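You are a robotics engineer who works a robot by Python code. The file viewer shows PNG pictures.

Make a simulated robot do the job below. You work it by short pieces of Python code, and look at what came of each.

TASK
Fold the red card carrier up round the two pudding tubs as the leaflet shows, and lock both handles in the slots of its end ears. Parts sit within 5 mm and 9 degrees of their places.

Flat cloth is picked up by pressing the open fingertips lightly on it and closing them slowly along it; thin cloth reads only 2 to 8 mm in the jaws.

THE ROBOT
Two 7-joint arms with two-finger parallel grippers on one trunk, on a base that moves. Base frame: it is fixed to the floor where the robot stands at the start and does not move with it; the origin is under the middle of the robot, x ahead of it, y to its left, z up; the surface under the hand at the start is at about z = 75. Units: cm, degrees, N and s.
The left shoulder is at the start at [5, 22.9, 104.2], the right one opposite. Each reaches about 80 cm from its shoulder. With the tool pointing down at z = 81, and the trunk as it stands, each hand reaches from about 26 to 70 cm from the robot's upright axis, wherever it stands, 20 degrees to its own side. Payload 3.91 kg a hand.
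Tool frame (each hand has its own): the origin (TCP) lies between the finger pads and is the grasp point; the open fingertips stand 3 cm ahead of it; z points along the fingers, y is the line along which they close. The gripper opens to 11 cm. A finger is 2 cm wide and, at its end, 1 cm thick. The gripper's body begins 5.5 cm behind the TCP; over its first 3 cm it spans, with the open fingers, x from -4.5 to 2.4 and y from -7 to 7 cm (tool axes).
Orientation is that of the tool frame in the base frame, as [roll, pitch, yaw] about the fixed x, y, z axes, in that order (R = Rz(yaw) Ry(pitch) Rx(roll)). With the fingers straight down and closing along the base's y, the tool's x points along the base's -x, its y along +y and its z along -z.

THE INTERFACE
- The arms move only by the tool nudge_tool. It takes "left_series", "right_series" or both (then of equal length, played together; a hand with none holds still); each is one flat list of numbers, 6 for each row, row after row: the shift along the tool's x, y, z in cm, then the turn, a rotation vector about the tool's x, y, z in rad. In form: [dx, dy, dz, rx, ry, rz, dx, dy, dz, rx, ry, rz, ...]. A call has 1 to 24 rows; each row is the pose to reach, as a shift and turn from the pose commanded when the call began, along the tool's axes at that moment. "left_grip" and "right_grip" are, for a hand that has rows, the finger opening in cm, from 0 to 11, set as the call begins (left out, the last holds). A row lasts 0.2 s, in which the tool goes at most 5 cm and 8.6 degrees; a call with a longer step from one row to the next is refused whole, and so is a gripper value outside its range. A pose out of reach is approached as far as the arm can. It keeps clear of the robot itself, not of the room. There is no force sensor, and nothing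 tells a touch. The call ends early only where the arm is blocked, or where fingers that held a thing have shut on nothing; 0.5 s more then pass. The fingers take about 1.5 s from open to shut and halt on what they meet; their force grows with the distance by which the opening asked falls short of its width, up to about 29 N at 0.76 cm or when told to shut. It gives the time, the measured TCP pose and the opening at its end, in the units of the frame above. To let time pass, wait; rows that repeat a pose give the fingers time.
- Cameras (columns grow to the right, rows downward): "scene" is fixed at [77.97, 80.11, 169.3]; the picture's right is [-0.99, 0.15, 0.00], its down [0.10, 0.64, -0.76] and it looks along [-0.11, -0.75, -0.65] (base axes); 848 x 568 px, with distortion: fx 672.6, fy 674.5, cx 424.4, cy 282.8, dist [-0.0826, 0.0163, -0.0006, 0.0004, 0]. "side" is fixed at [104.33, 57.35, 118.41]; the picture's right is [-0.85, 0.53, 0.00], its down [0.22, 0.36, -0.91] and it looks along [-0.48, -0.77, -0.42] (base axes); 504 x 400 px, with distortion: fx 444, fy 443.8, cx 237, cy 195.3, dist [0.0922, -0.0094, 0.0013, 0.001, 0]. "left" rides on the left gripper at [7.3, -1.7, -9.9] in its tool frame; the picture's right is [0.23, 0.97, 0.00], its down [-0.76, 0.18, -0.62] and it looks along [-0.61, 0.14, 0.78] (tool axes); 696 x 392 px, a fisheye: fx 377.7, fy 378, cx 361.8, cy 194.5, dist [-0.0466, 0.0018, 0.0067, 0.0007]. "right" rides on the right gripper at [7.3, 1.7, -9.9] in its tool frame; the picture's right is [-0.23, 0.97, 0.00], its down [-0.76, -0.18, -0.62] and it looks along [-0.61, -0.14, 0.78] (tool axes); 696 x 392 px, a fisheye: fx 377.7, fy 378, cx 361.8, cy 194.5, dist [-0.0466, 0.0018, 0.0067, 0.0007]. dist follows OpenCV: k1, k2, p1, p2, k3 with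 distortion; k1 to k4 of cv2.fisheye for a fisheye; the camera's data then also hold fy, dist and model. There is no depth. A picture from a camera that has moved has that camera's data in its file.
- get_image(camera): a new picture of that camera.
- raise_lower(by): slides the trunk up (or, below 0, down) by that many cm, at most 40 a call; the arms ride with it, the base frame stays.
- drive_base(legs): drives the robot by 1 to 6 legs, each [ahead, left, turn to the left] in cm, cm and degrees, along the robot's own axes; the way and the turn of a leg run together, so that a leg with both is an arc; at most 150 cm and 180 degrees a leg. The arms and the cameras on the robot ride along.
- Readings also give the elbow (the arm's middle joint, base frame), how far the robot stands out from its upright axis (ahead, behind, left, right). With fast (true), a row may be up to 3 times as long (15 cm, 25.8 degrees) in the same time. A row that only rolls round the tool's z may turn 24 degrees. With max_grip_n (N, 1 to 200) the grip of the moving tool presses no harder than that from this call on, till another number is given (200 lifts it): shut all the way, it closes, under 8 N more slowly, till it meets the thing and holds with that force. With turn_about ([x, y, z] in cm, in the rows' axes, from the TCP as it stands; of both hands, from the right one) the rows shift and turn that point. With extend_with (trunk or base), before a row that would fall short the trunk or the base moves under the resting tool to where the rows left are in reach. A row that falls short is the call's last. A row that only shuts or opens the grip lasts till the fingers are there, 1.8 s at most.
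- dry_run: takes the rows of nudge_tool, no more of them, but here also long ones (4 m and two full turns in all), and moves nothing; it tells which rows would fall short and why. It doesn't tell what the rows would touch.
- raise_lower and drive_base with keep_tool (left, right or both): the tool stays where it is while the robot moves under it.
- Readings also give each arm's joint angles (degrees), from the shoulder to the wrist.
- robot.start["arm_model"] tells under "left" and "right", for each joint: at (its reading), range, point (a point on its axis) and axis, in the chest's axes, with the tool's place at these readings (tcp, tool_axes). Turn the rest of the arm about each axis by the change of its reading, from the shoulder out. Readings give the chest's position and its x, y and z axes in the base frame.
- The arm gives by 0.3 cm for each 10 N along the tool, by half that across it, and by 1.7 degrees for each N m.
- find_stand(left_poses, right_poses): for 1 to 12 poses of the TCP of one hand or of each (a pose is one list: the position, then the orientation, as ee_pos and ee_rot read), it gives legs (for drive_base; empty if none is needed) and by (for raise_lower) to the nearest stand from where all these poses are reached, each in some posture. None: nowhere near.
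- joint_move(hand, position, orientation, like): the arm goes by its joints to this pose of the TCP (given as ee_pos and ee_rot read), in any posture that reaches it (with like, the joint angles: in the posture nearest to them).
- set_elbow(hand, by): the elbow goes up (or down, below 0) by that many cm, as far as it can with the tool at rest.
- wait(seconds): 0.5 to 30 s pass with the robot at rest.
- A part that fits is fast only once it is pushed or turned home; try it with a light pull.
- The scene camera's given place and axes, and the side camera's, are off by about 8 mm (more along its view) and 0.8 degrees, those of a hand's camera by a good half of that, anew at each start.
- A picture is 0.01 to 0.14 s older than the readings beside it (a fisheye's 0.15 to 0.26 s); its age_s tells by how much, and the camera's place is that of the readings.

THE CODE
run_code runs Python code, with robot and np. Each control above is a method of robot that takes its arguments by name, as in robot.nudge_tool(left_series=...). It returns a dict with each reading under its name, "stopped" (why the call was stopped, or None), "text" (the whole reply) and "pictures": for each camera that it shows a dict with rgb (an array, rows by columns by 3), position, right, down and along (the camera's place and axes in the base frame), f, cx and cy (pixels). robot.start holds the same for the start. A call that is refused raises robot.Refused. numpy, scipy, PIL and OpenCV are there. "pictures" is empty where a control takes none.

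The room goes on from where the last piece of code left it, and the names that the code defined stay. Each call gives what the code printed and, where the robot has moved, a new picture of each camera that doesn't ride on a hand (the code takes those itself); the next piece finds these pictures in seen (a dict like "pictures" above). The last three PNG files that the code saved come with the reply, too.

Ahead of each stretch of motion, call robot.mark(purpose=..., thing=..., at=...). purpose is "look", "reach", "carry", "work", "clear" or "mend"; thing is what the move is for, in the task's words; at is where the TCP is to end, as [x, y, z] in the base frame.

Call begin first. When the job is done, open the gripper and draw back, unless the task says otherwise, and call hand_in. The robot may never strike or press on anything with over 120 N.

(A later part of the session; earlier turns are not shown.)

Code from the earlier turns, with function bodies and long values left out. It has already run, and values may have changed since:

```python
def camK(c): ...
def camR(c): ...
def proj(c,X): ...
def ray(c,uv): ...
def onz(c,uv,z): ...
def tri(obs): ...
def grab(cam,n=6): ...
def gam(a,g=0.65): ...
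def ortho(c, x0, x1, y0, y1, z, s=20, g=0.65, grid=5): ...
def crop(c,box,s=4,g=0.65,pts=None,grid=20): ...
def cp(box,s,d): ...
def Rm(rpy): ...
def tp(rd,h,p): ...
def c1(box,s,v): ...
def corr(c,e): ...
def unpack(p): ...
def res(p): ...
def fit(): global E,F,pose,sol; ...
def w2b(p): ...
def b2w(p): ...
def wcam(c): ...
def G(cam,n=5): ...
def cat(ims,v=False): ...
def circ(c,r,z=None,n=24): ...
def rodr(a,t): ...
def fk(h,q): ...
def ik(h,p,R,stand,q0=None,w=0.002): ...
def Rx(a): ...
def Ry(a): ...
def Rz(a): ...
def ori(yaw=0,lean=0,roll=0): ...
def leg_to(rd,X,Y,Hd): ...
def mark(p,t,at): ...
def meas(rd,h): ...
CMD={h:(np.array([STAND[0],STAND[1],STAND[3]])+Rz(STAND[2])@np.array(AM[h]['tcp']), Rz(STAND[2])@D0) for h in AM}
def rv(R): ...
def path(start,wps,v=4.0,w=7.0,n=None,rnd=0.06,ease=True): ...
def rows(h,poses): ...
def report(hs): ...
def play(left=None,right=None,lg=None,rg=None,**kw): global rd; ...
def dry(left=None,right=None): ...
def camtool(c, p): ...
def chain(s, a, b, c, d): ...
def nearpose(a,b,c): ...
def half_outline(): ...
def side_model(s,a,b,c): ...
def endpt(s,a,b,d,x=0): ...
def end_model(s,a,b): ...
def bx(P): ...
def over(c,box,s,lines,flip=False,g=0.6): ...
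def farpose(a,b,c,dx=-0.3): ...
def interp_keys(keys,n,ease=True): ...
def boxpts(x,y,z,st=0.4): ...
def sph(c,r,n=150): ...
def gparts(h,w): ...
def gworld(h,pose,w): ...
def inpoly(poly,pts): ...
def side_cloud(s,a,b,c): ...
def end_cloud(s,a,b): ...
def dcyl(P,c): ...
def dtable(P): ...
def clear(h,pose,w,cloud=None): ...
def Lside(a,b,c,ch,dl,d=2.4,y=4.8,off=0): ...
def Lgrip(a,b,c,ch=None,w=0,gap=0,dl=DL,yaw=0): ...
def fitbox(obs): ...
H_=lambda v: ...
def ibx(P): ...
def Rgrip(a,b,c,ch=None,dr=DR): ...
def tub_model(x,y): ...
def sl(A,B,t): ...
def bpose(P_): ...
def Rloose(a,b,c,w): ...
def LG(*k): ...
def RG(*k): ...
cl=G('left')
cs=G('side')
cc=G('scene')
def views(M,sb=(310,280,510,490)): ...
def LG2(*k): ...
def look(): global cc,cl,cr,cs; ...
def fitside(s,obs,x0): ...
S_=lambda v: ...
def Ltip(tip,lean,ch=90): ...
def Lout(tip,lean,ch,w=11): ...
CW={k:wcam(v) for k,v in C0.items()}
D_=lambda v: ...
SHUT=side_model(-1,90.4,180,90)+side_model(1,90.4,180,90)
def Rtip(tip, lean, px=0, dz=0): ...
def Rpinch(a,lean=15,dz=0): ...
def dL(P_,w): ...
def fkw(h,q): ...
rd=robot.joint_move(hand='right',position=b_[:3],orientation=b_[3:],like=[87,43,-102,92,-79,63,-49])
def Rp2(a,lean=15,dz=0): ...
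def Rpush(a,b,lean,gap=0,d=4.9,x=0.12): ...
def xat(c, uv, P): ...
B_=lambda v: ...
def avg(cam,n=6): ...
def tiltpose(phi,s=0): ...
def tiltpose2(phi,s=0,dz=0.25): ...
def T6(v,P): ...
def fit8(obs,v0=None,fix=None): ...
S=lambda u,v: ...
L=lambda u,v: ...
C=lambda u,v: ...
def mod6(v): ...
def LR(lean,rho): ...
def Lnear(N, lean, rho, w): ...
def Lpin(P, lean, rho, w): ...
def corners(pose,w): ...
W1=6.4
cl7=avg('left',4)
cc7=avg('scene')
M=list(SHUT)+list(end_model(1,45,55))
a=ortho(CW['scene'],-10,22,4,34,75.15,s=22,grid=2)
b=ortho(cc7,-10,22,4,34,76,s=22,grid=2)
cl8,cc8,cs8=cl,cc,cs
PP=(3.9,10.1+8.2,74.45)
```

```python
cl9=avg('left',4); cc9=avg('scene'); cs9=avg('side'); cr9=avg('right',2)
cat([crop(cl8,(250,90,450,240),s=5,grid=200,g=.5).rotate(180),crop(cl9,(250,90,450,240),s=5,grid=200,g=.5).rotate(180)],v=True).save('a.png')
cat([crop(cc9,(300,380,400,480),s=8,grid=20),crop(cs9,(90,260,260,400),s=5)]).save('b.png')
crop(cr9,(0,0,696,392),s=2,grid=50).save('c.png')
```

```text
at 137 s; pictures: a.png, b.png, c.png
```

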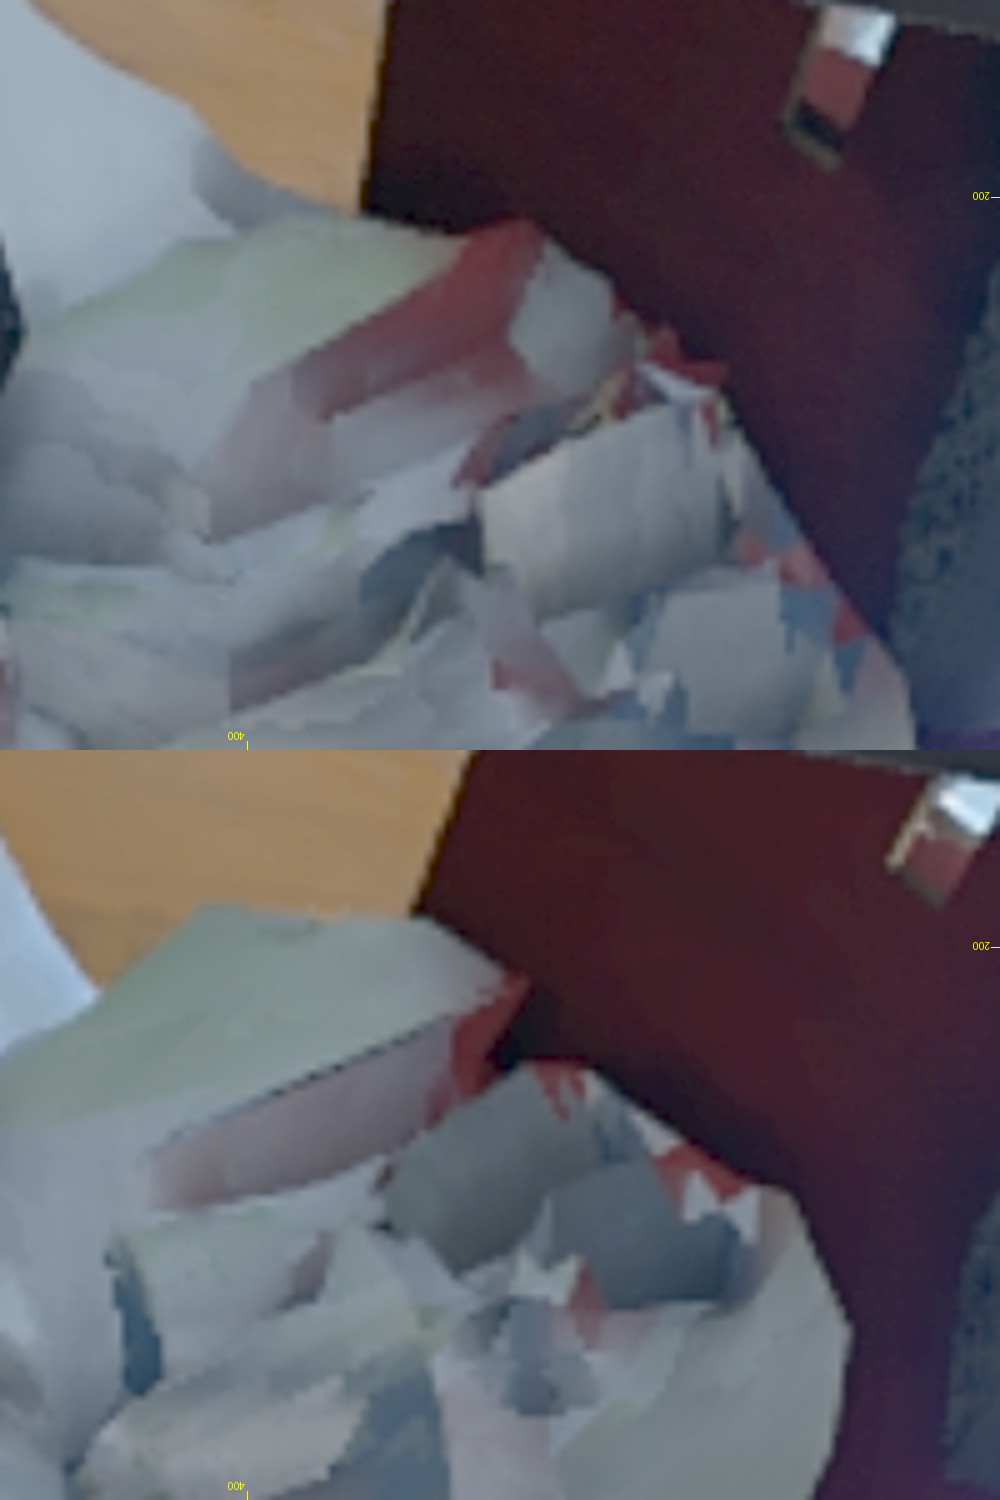

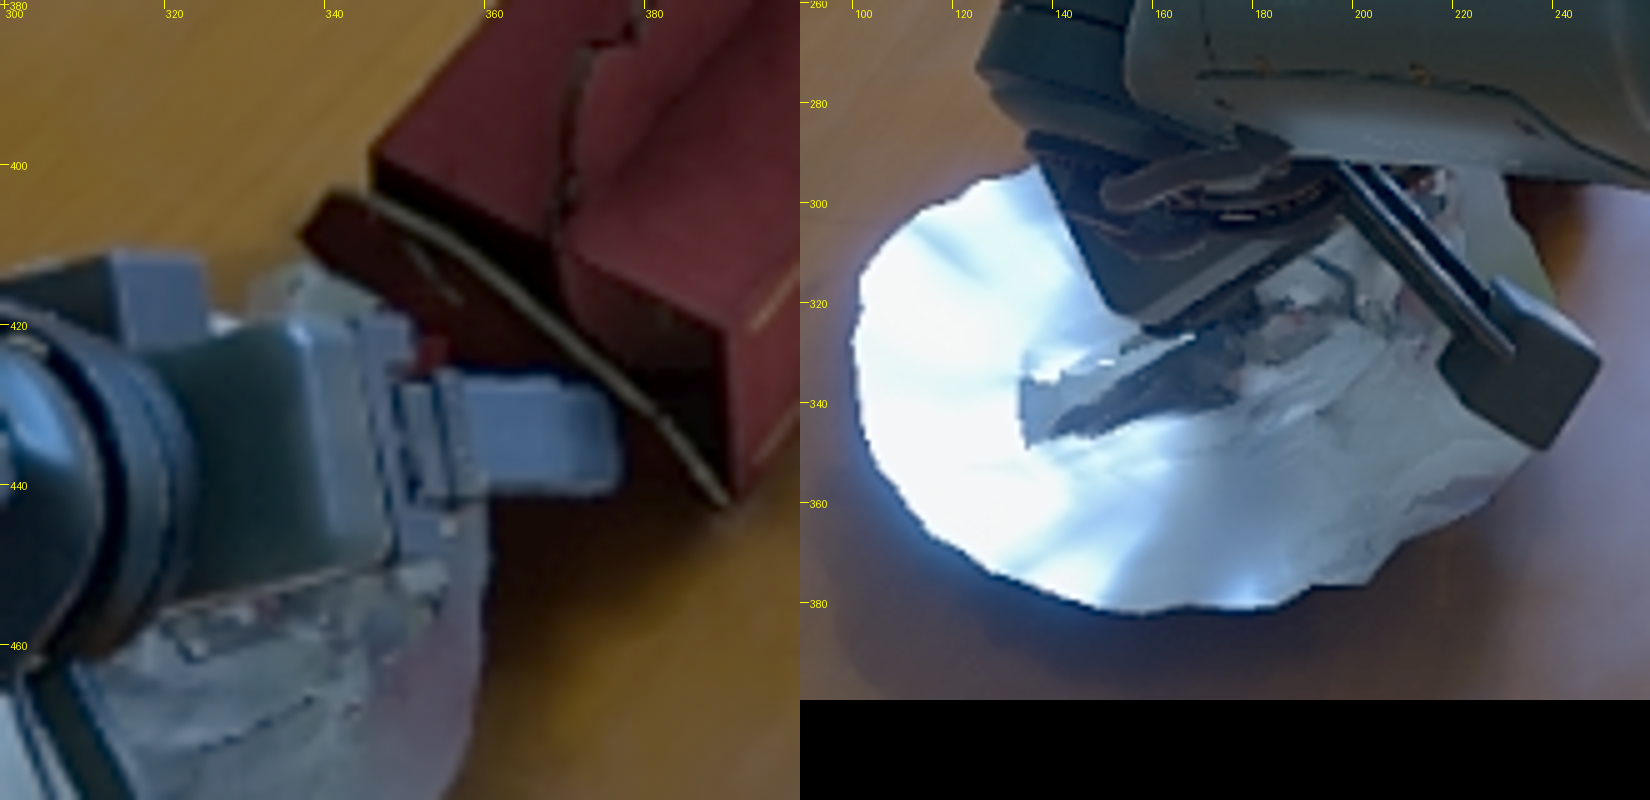

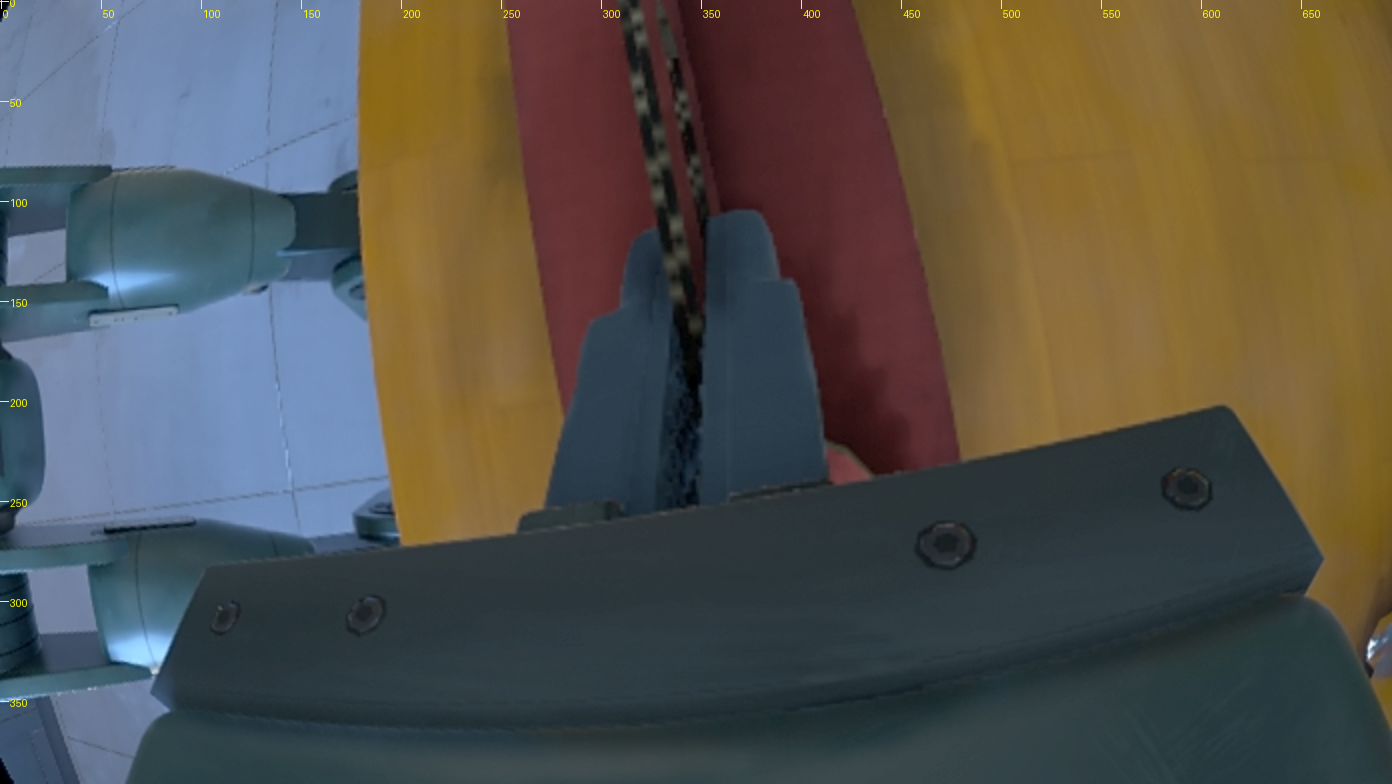

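```python
keys=[(3.9,8.2,74.45,42,40),(4.6,8.2,74.6,43,28),(6.2,7.9,74.62,44,16),(7.5,7.5,74.62,44,6)]
KK=interp_keys(keys,11)
La=[Lpin((k[0],10.1+k[1],k[2]),k[3],k[4],8.8) for k in KK]
print(np.round(KK,1))
mark('mend','slide the foil\'s corner off the end wall',La[-1][0])
play(left=La)
report(['right']); print(corners(meas(rd,'left'),8.8))
look()
crop(cc,(220,330,440,530),s=6,grid=20).save('a.png')
crop(cl,(0,0,696,392),s=2,grid=50).rotate(180).save('b.png')
```

```text
[[ 4.   8.2 74.5 42.1 38.2]
 [ 4.2  8.2 74.5 42.4 34.7]
 [ 4.4  8.2 74.6 42.7 31.1]
 [ 4.7  8.2 74.6 43.  27.6]
 [ 5.1  8.1 74.6 43.3 24.1]
 [ 5.6  8.  74.6 43.6 20.5]
 [ 6.1  7.9 74.6 43.9 17. ]
 [ 6.5  7.8 74.6 44.  13.4]
 [ 7.   7.7 74.6 44.   9.9]
 [ 7.3  7.5 74.6 44.   7.2]
 [ 7.5  7.5 74.6 44.   6. ]]
left at [ 0.69 18.92 78.21] err [ 0.05 -0.08  0.35] [-0.24 -0.9  -0.09] w 8.8 q [ 66.  51. -96.  78. 130. -47. -81.]
t 139.4 chest [-48.67  -0.89 114.15] stopped None
right at [-0.41 -3.49 86.9 ] err [ 0.06 -0.01  0.16] [ 0.5  -0.05  0.65] w 0.36 q [ 77.  32. -94.  88. -72.  50. -50.]
t 139.4 chest [-48.67  -0.89 114.15] stopped None
{'Nin': [-1.98, 5.25, 2.01], 'Nout': [-2.97, 5.18, 2.07], 'Nlow': [-3.16, 6.6, 0.68], 'Fup': [6.79, 5.9, 1.51], 'Fin': [6.6, 7.32, 0.11], 'P': [7.6, 7.4, 0.06], 'cam': [-0.19, 20.37, 5.31]}
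at 139 s; pictures: scene, side, a.png, b.png
```

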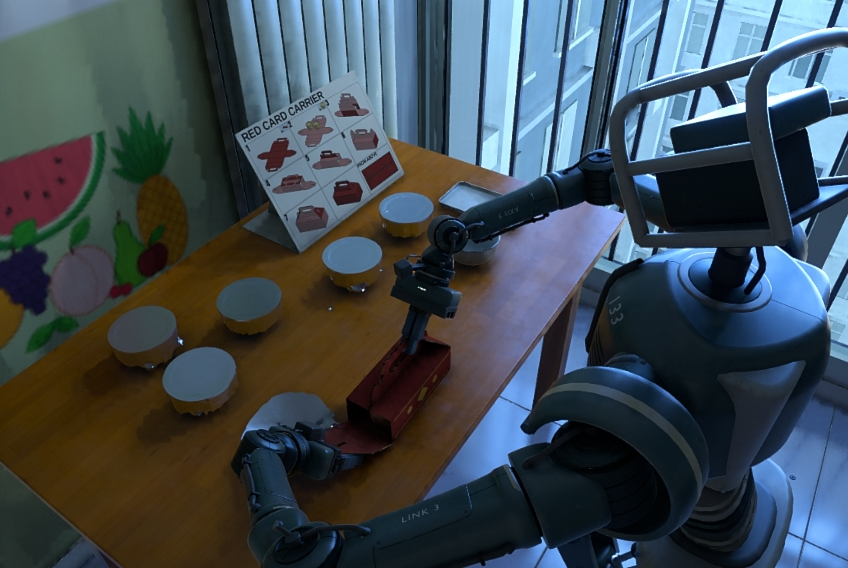

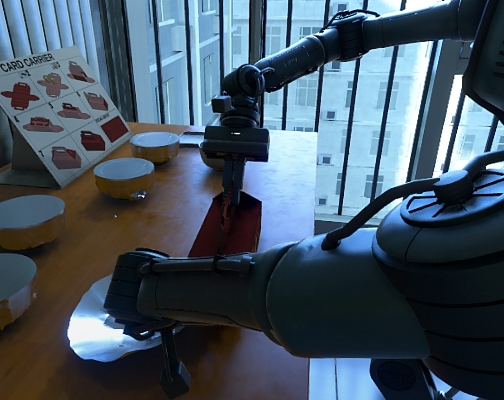

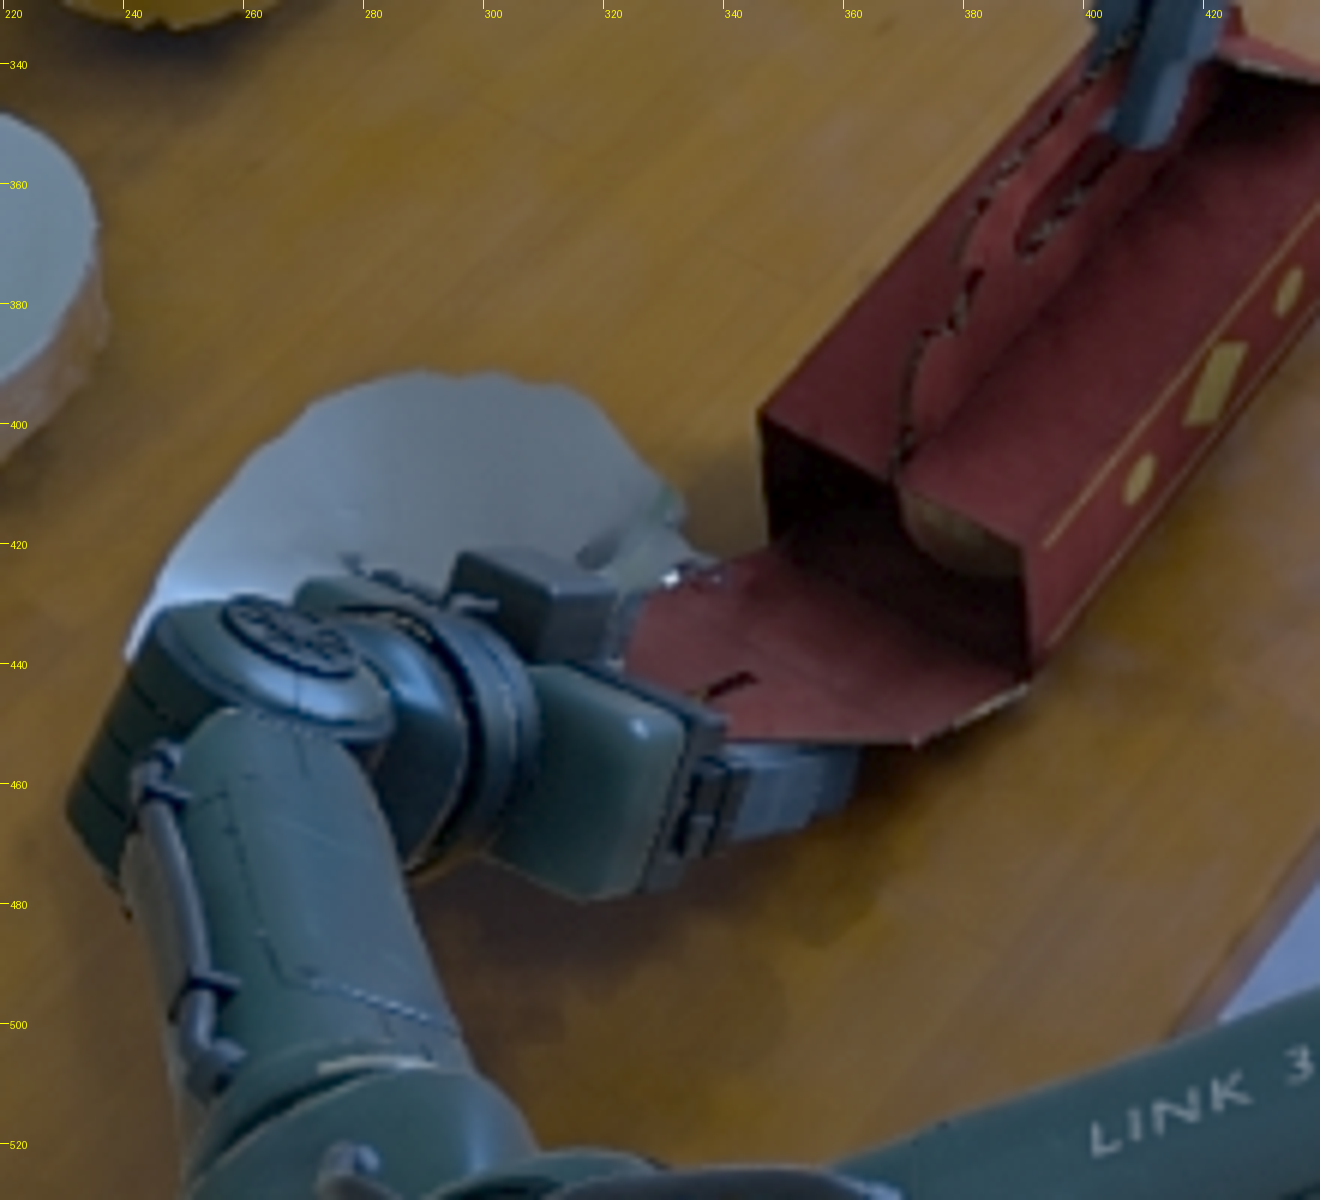

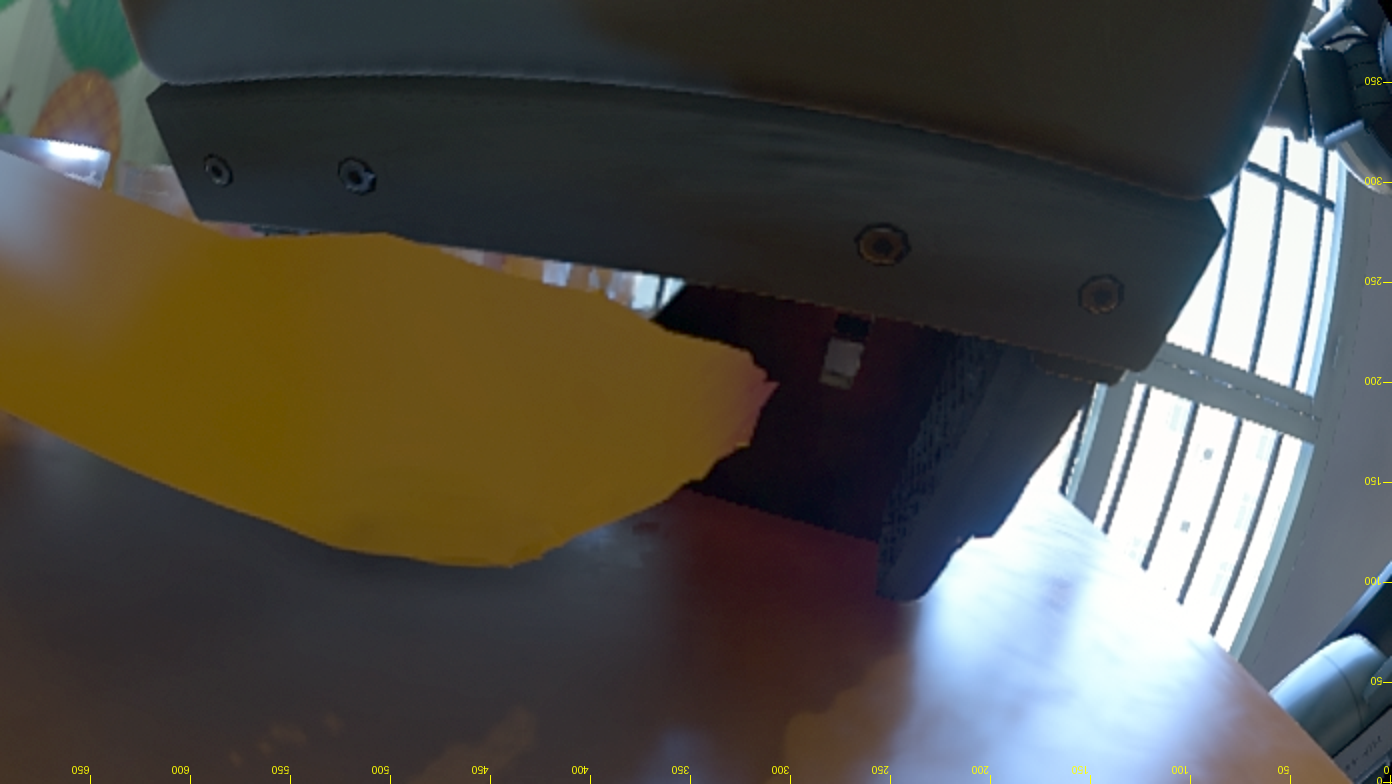

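```python
cl10=avg('left',3); cc10=avg('scene'); cs10=avg('side')
crop(cc10,(305,395,365,455),s=18,grid=10).save('a.png')
a=ortho(CW['scene'],-10,22,4,34,75.15,s=22,grid=2); b=ortho(cc10,-10,22,4,34,77.5,s=22,grid=2)
cat([a,b]).save('b.png')
crop(cs10,(50,230,260,400),s=6).save('c.png')
```

```text
at 139 s; pictures: a.png, b.png, c.png
```

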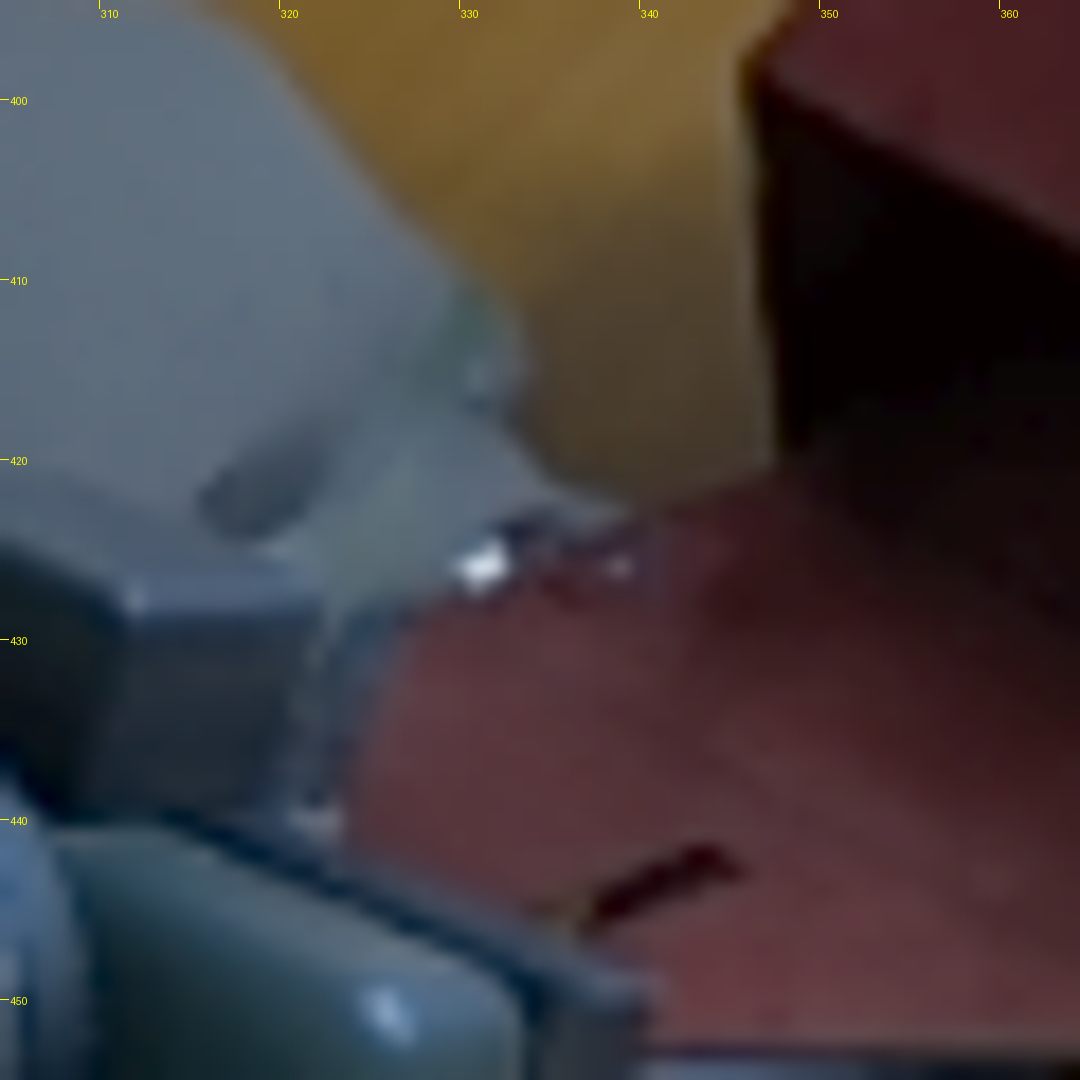

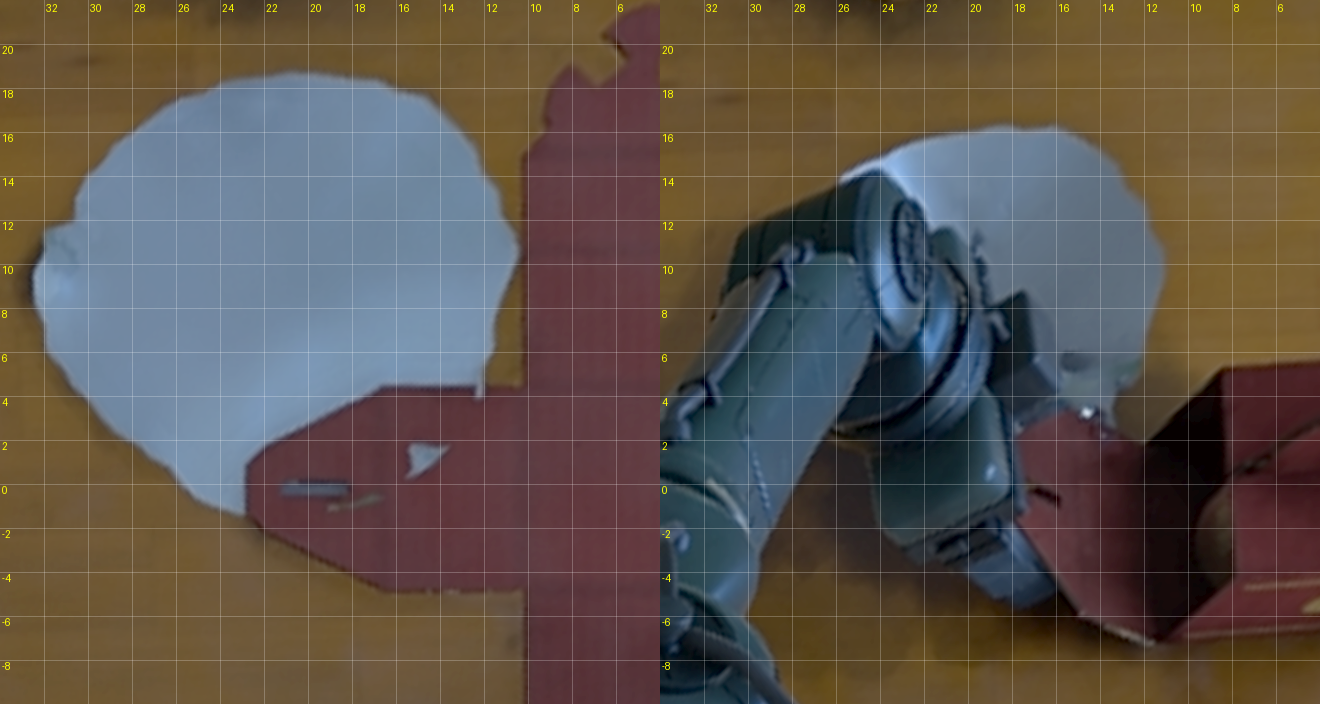

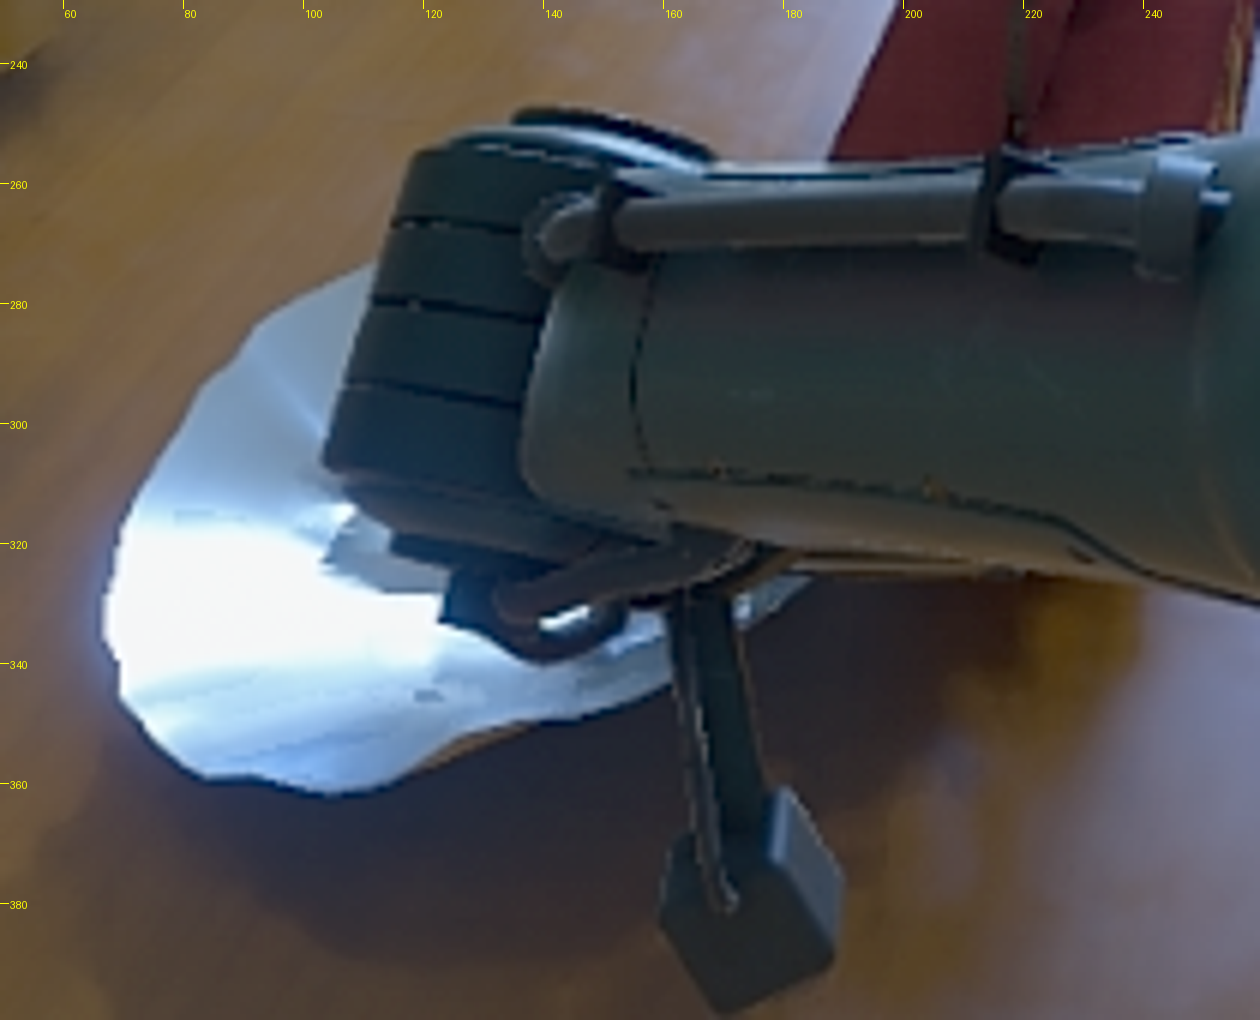

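```python
La=path(CMD['left'],[Lpin((9.9,10.1+8.3,74.7),44,6,8.8)],n=6)
mark('mend','slide the foil\'s corner off the end wall',La[-1][0])
play(left=La)
report(['right']); print(corners(meas(rd,'left'),8.8))
look()
cc11=avg('scene')
crop(cc11,(210,350,410,510),s=7,grid=20).save('a.png')
crop(cl,(0,0,696,392),s=2,grid=50).rotate(180).save('b.png')
crop(cs,(30,230,260,400),s=5).save('c.png')
```

```text
left at [ 3.02 19.88 78.26] err [ 0.02 -0.03  0.32] [-0.29 -0.62 -0.26] w 8.81 q [ 66.  47. -93.  70. 132. -52. -84.]
t 141.0 chest [-48.65  -0.89 114.15] stopped None
right at [-0.41 -3.49 86.9 ] err [ 0.06 -0.01  0.16] [ 0.4  -0.06  0.55] w 0.36 q [ 77.  32. -94.  88. -72.  50. -49.]
t 141.0 chest [-48.65  -0.89 114.15] stopped None
{'Nin': [0.38, 6.12, 2.09], 'Nout': [-0.61, 6.05, 2.15], 'Nlow': [-0.8, 7.47, 0.76], 'Fup': [9.14, 6.73, 1.53], 'Fin': [8.95, 8.16, 0.14], 'P': [9.95, 8.23, 0.08], 'cam': [2.23, 21.23, 5.37]}
at 141 s; pictures: scene, side, a.png, b.png, c.png
```

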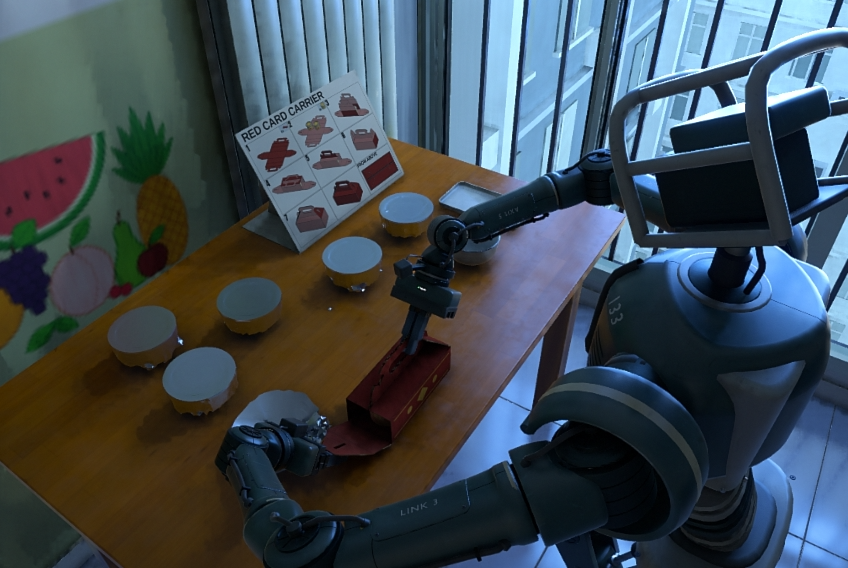

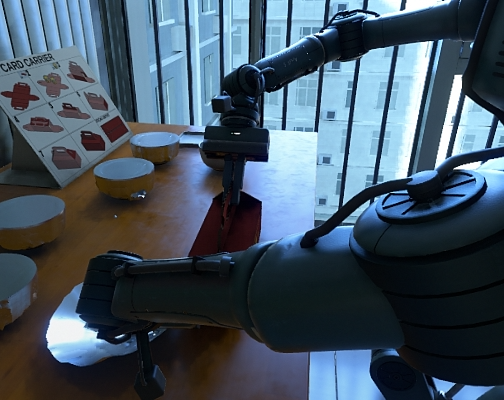

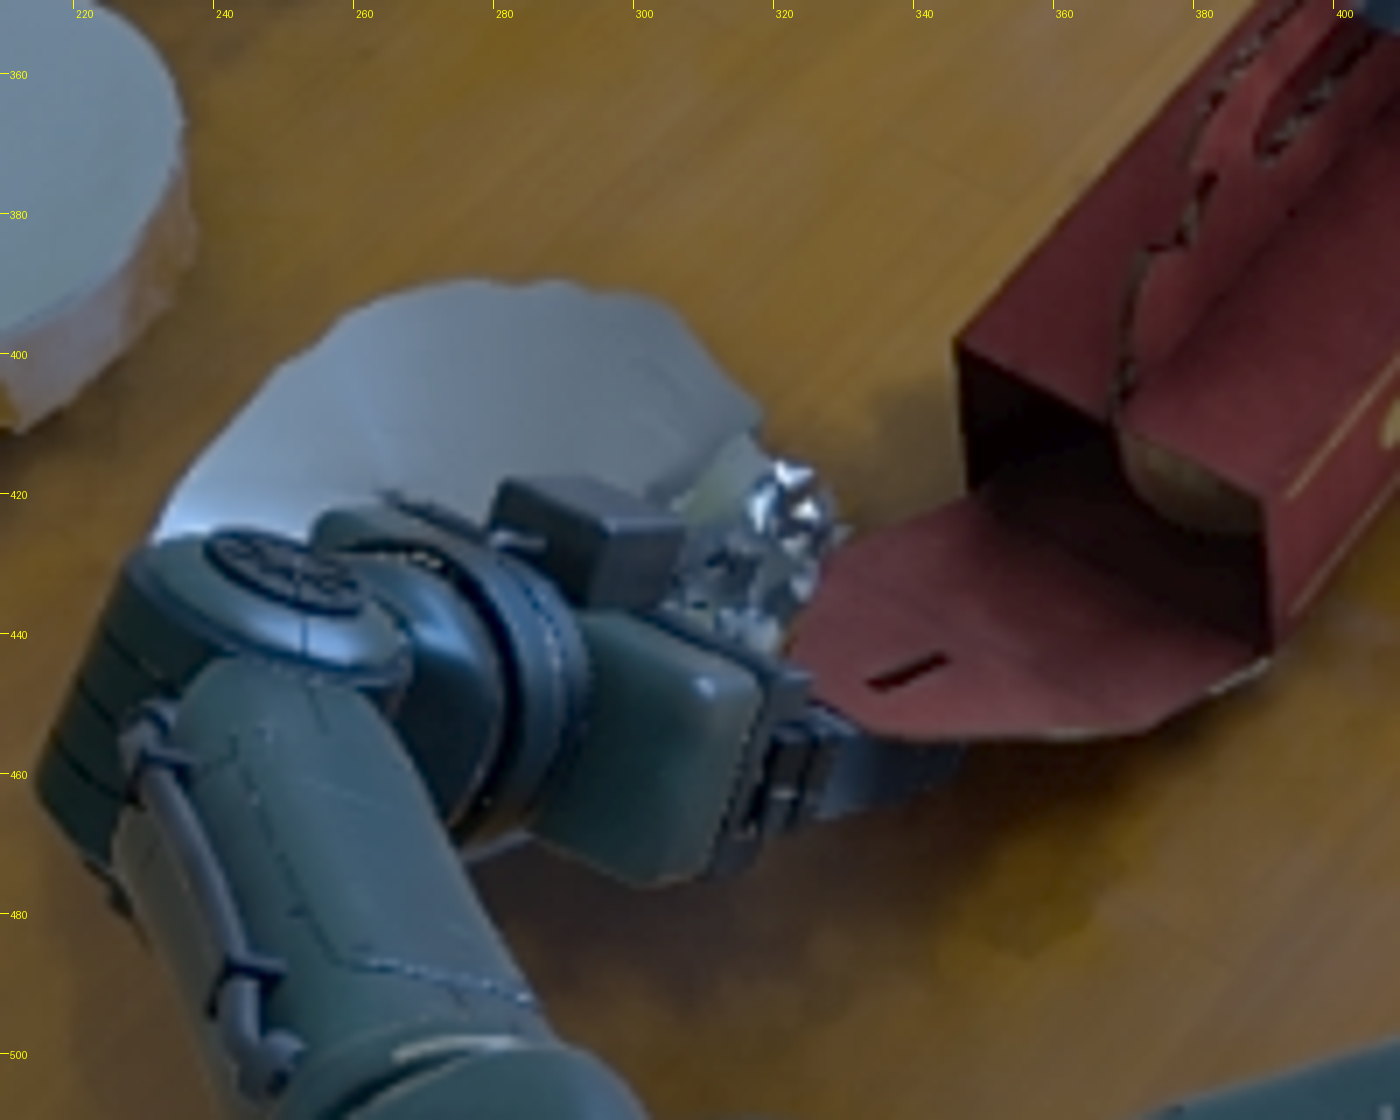

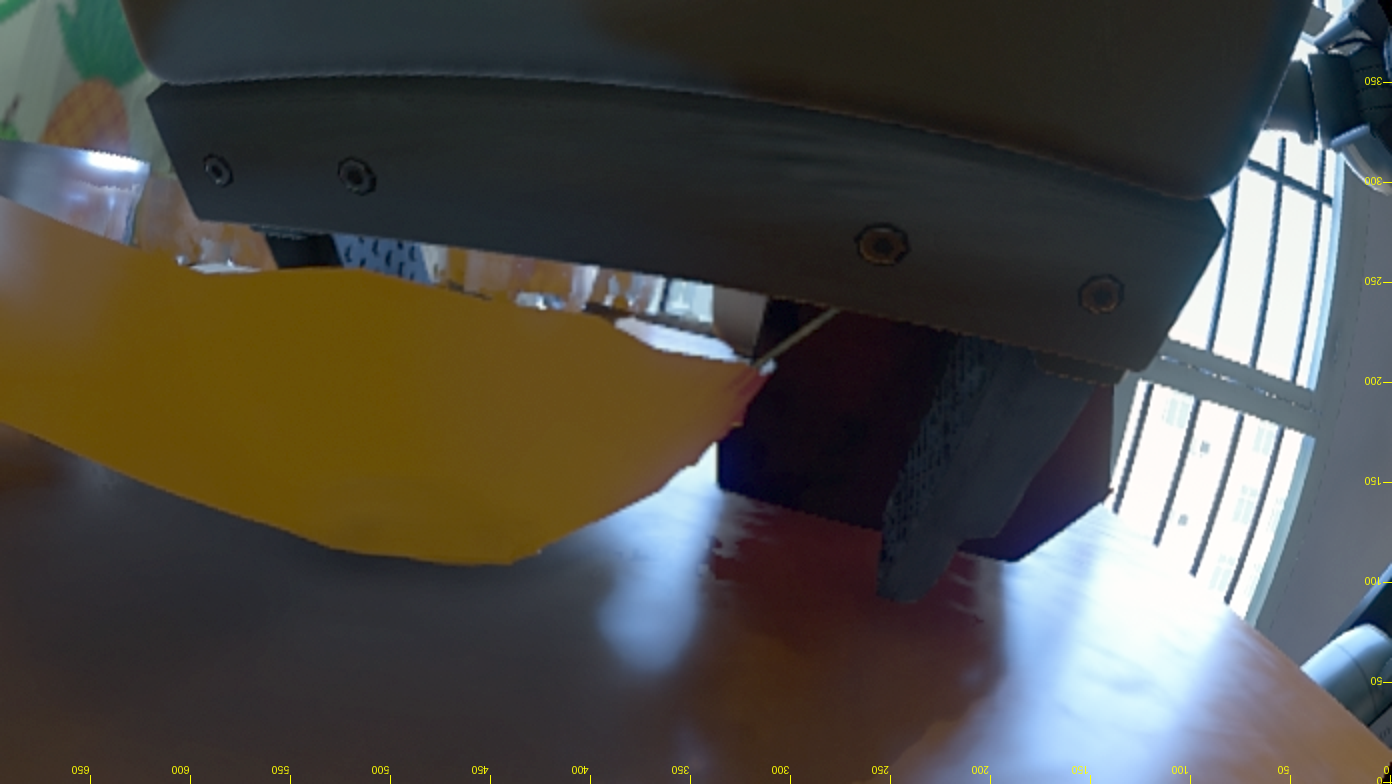

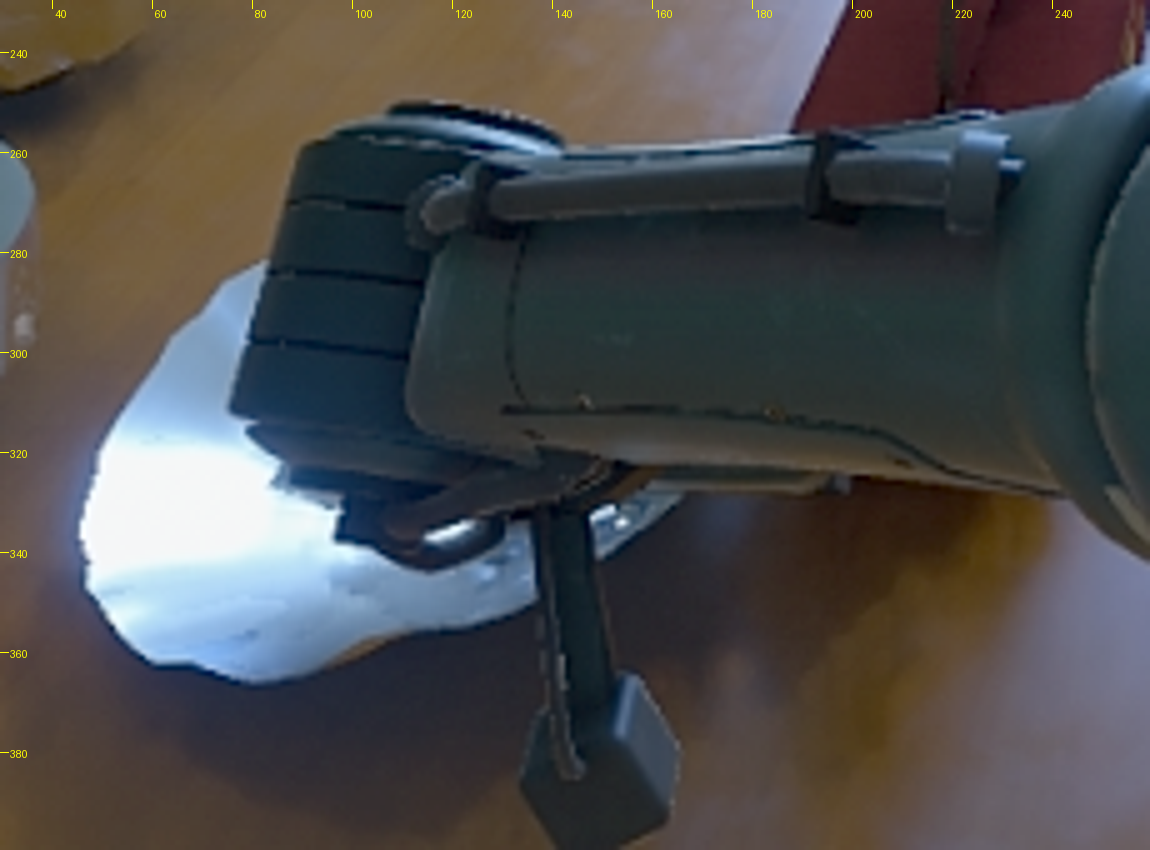

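```python
A1=Lpin((9.9,10.1+8.3,76.6),44,5,8.8)
A2=Lnear((-0.3,10.1+6.6,82.6),45,0,8.8)
La=path(CMD['left'],[A1,A2],n=8)
for K in La: print(corners(K,8.8)['Nin'],corners(K,8.8)['P'])
mark('work','raise the left end wall of the carrier',La[-1][0])
play(left=La)
report(['right'])
look()
cc12=avg('scene'); cl12=avg('left',3); cs12=avg('side')
crop(cc12,(210,310,470,520),s=5,grid=20).save('a.png')
crop(cl12,(0,0,696,392),s=2,grid=50).rotate(180).save('b.png')
crop(cs12,(20,160,280,400),s=5).save('c.png')
```

```text
[0.35, 6.17, 2.28] [9.9, 8.3, 0.22]
[0.32, 6.22, 3.16] [9.9, 8.3, 1.16]
[0.24, 6.29, 4.04] [9.86, 8.27, 2.12]
[0.11, 6.37, 4.9] [9.77, 8.21, 3.1]
[-0.02, 6.44, 5.75] [9.69, 8.15, 4.08]
[-0.15, 6.51, 6.61] [9.6, 8.08, 5.06]
[-0.26, 6.57, 7.3] [9.53, 8.04, 5.84]
[-0.3, 6.6, 7.6] [9.5, 8.01, 6.19]
left at [ 2.43 19.97 83.79] err [-0.03 -0.08 -0.22] [0.2  0.08 0.05] w 8.83 q [ 72.  52. -93.  79. 130. -54. -82.]
t 143.0 chest [-48.61  -0.88 114.15] stopped None
right at [-0.4  -3.48 86.9 ] err [0.07 0.   0.16] [ 0.4  -0.06  0.55] w 0.36 q [ 77.  32. -94.  88. -72.  50. -49.]
t 143.0 chest [-48.61  -0.88 114.15] stopped None
at 143 s; pictures: scene, side, a.png, b.png, c.png
```

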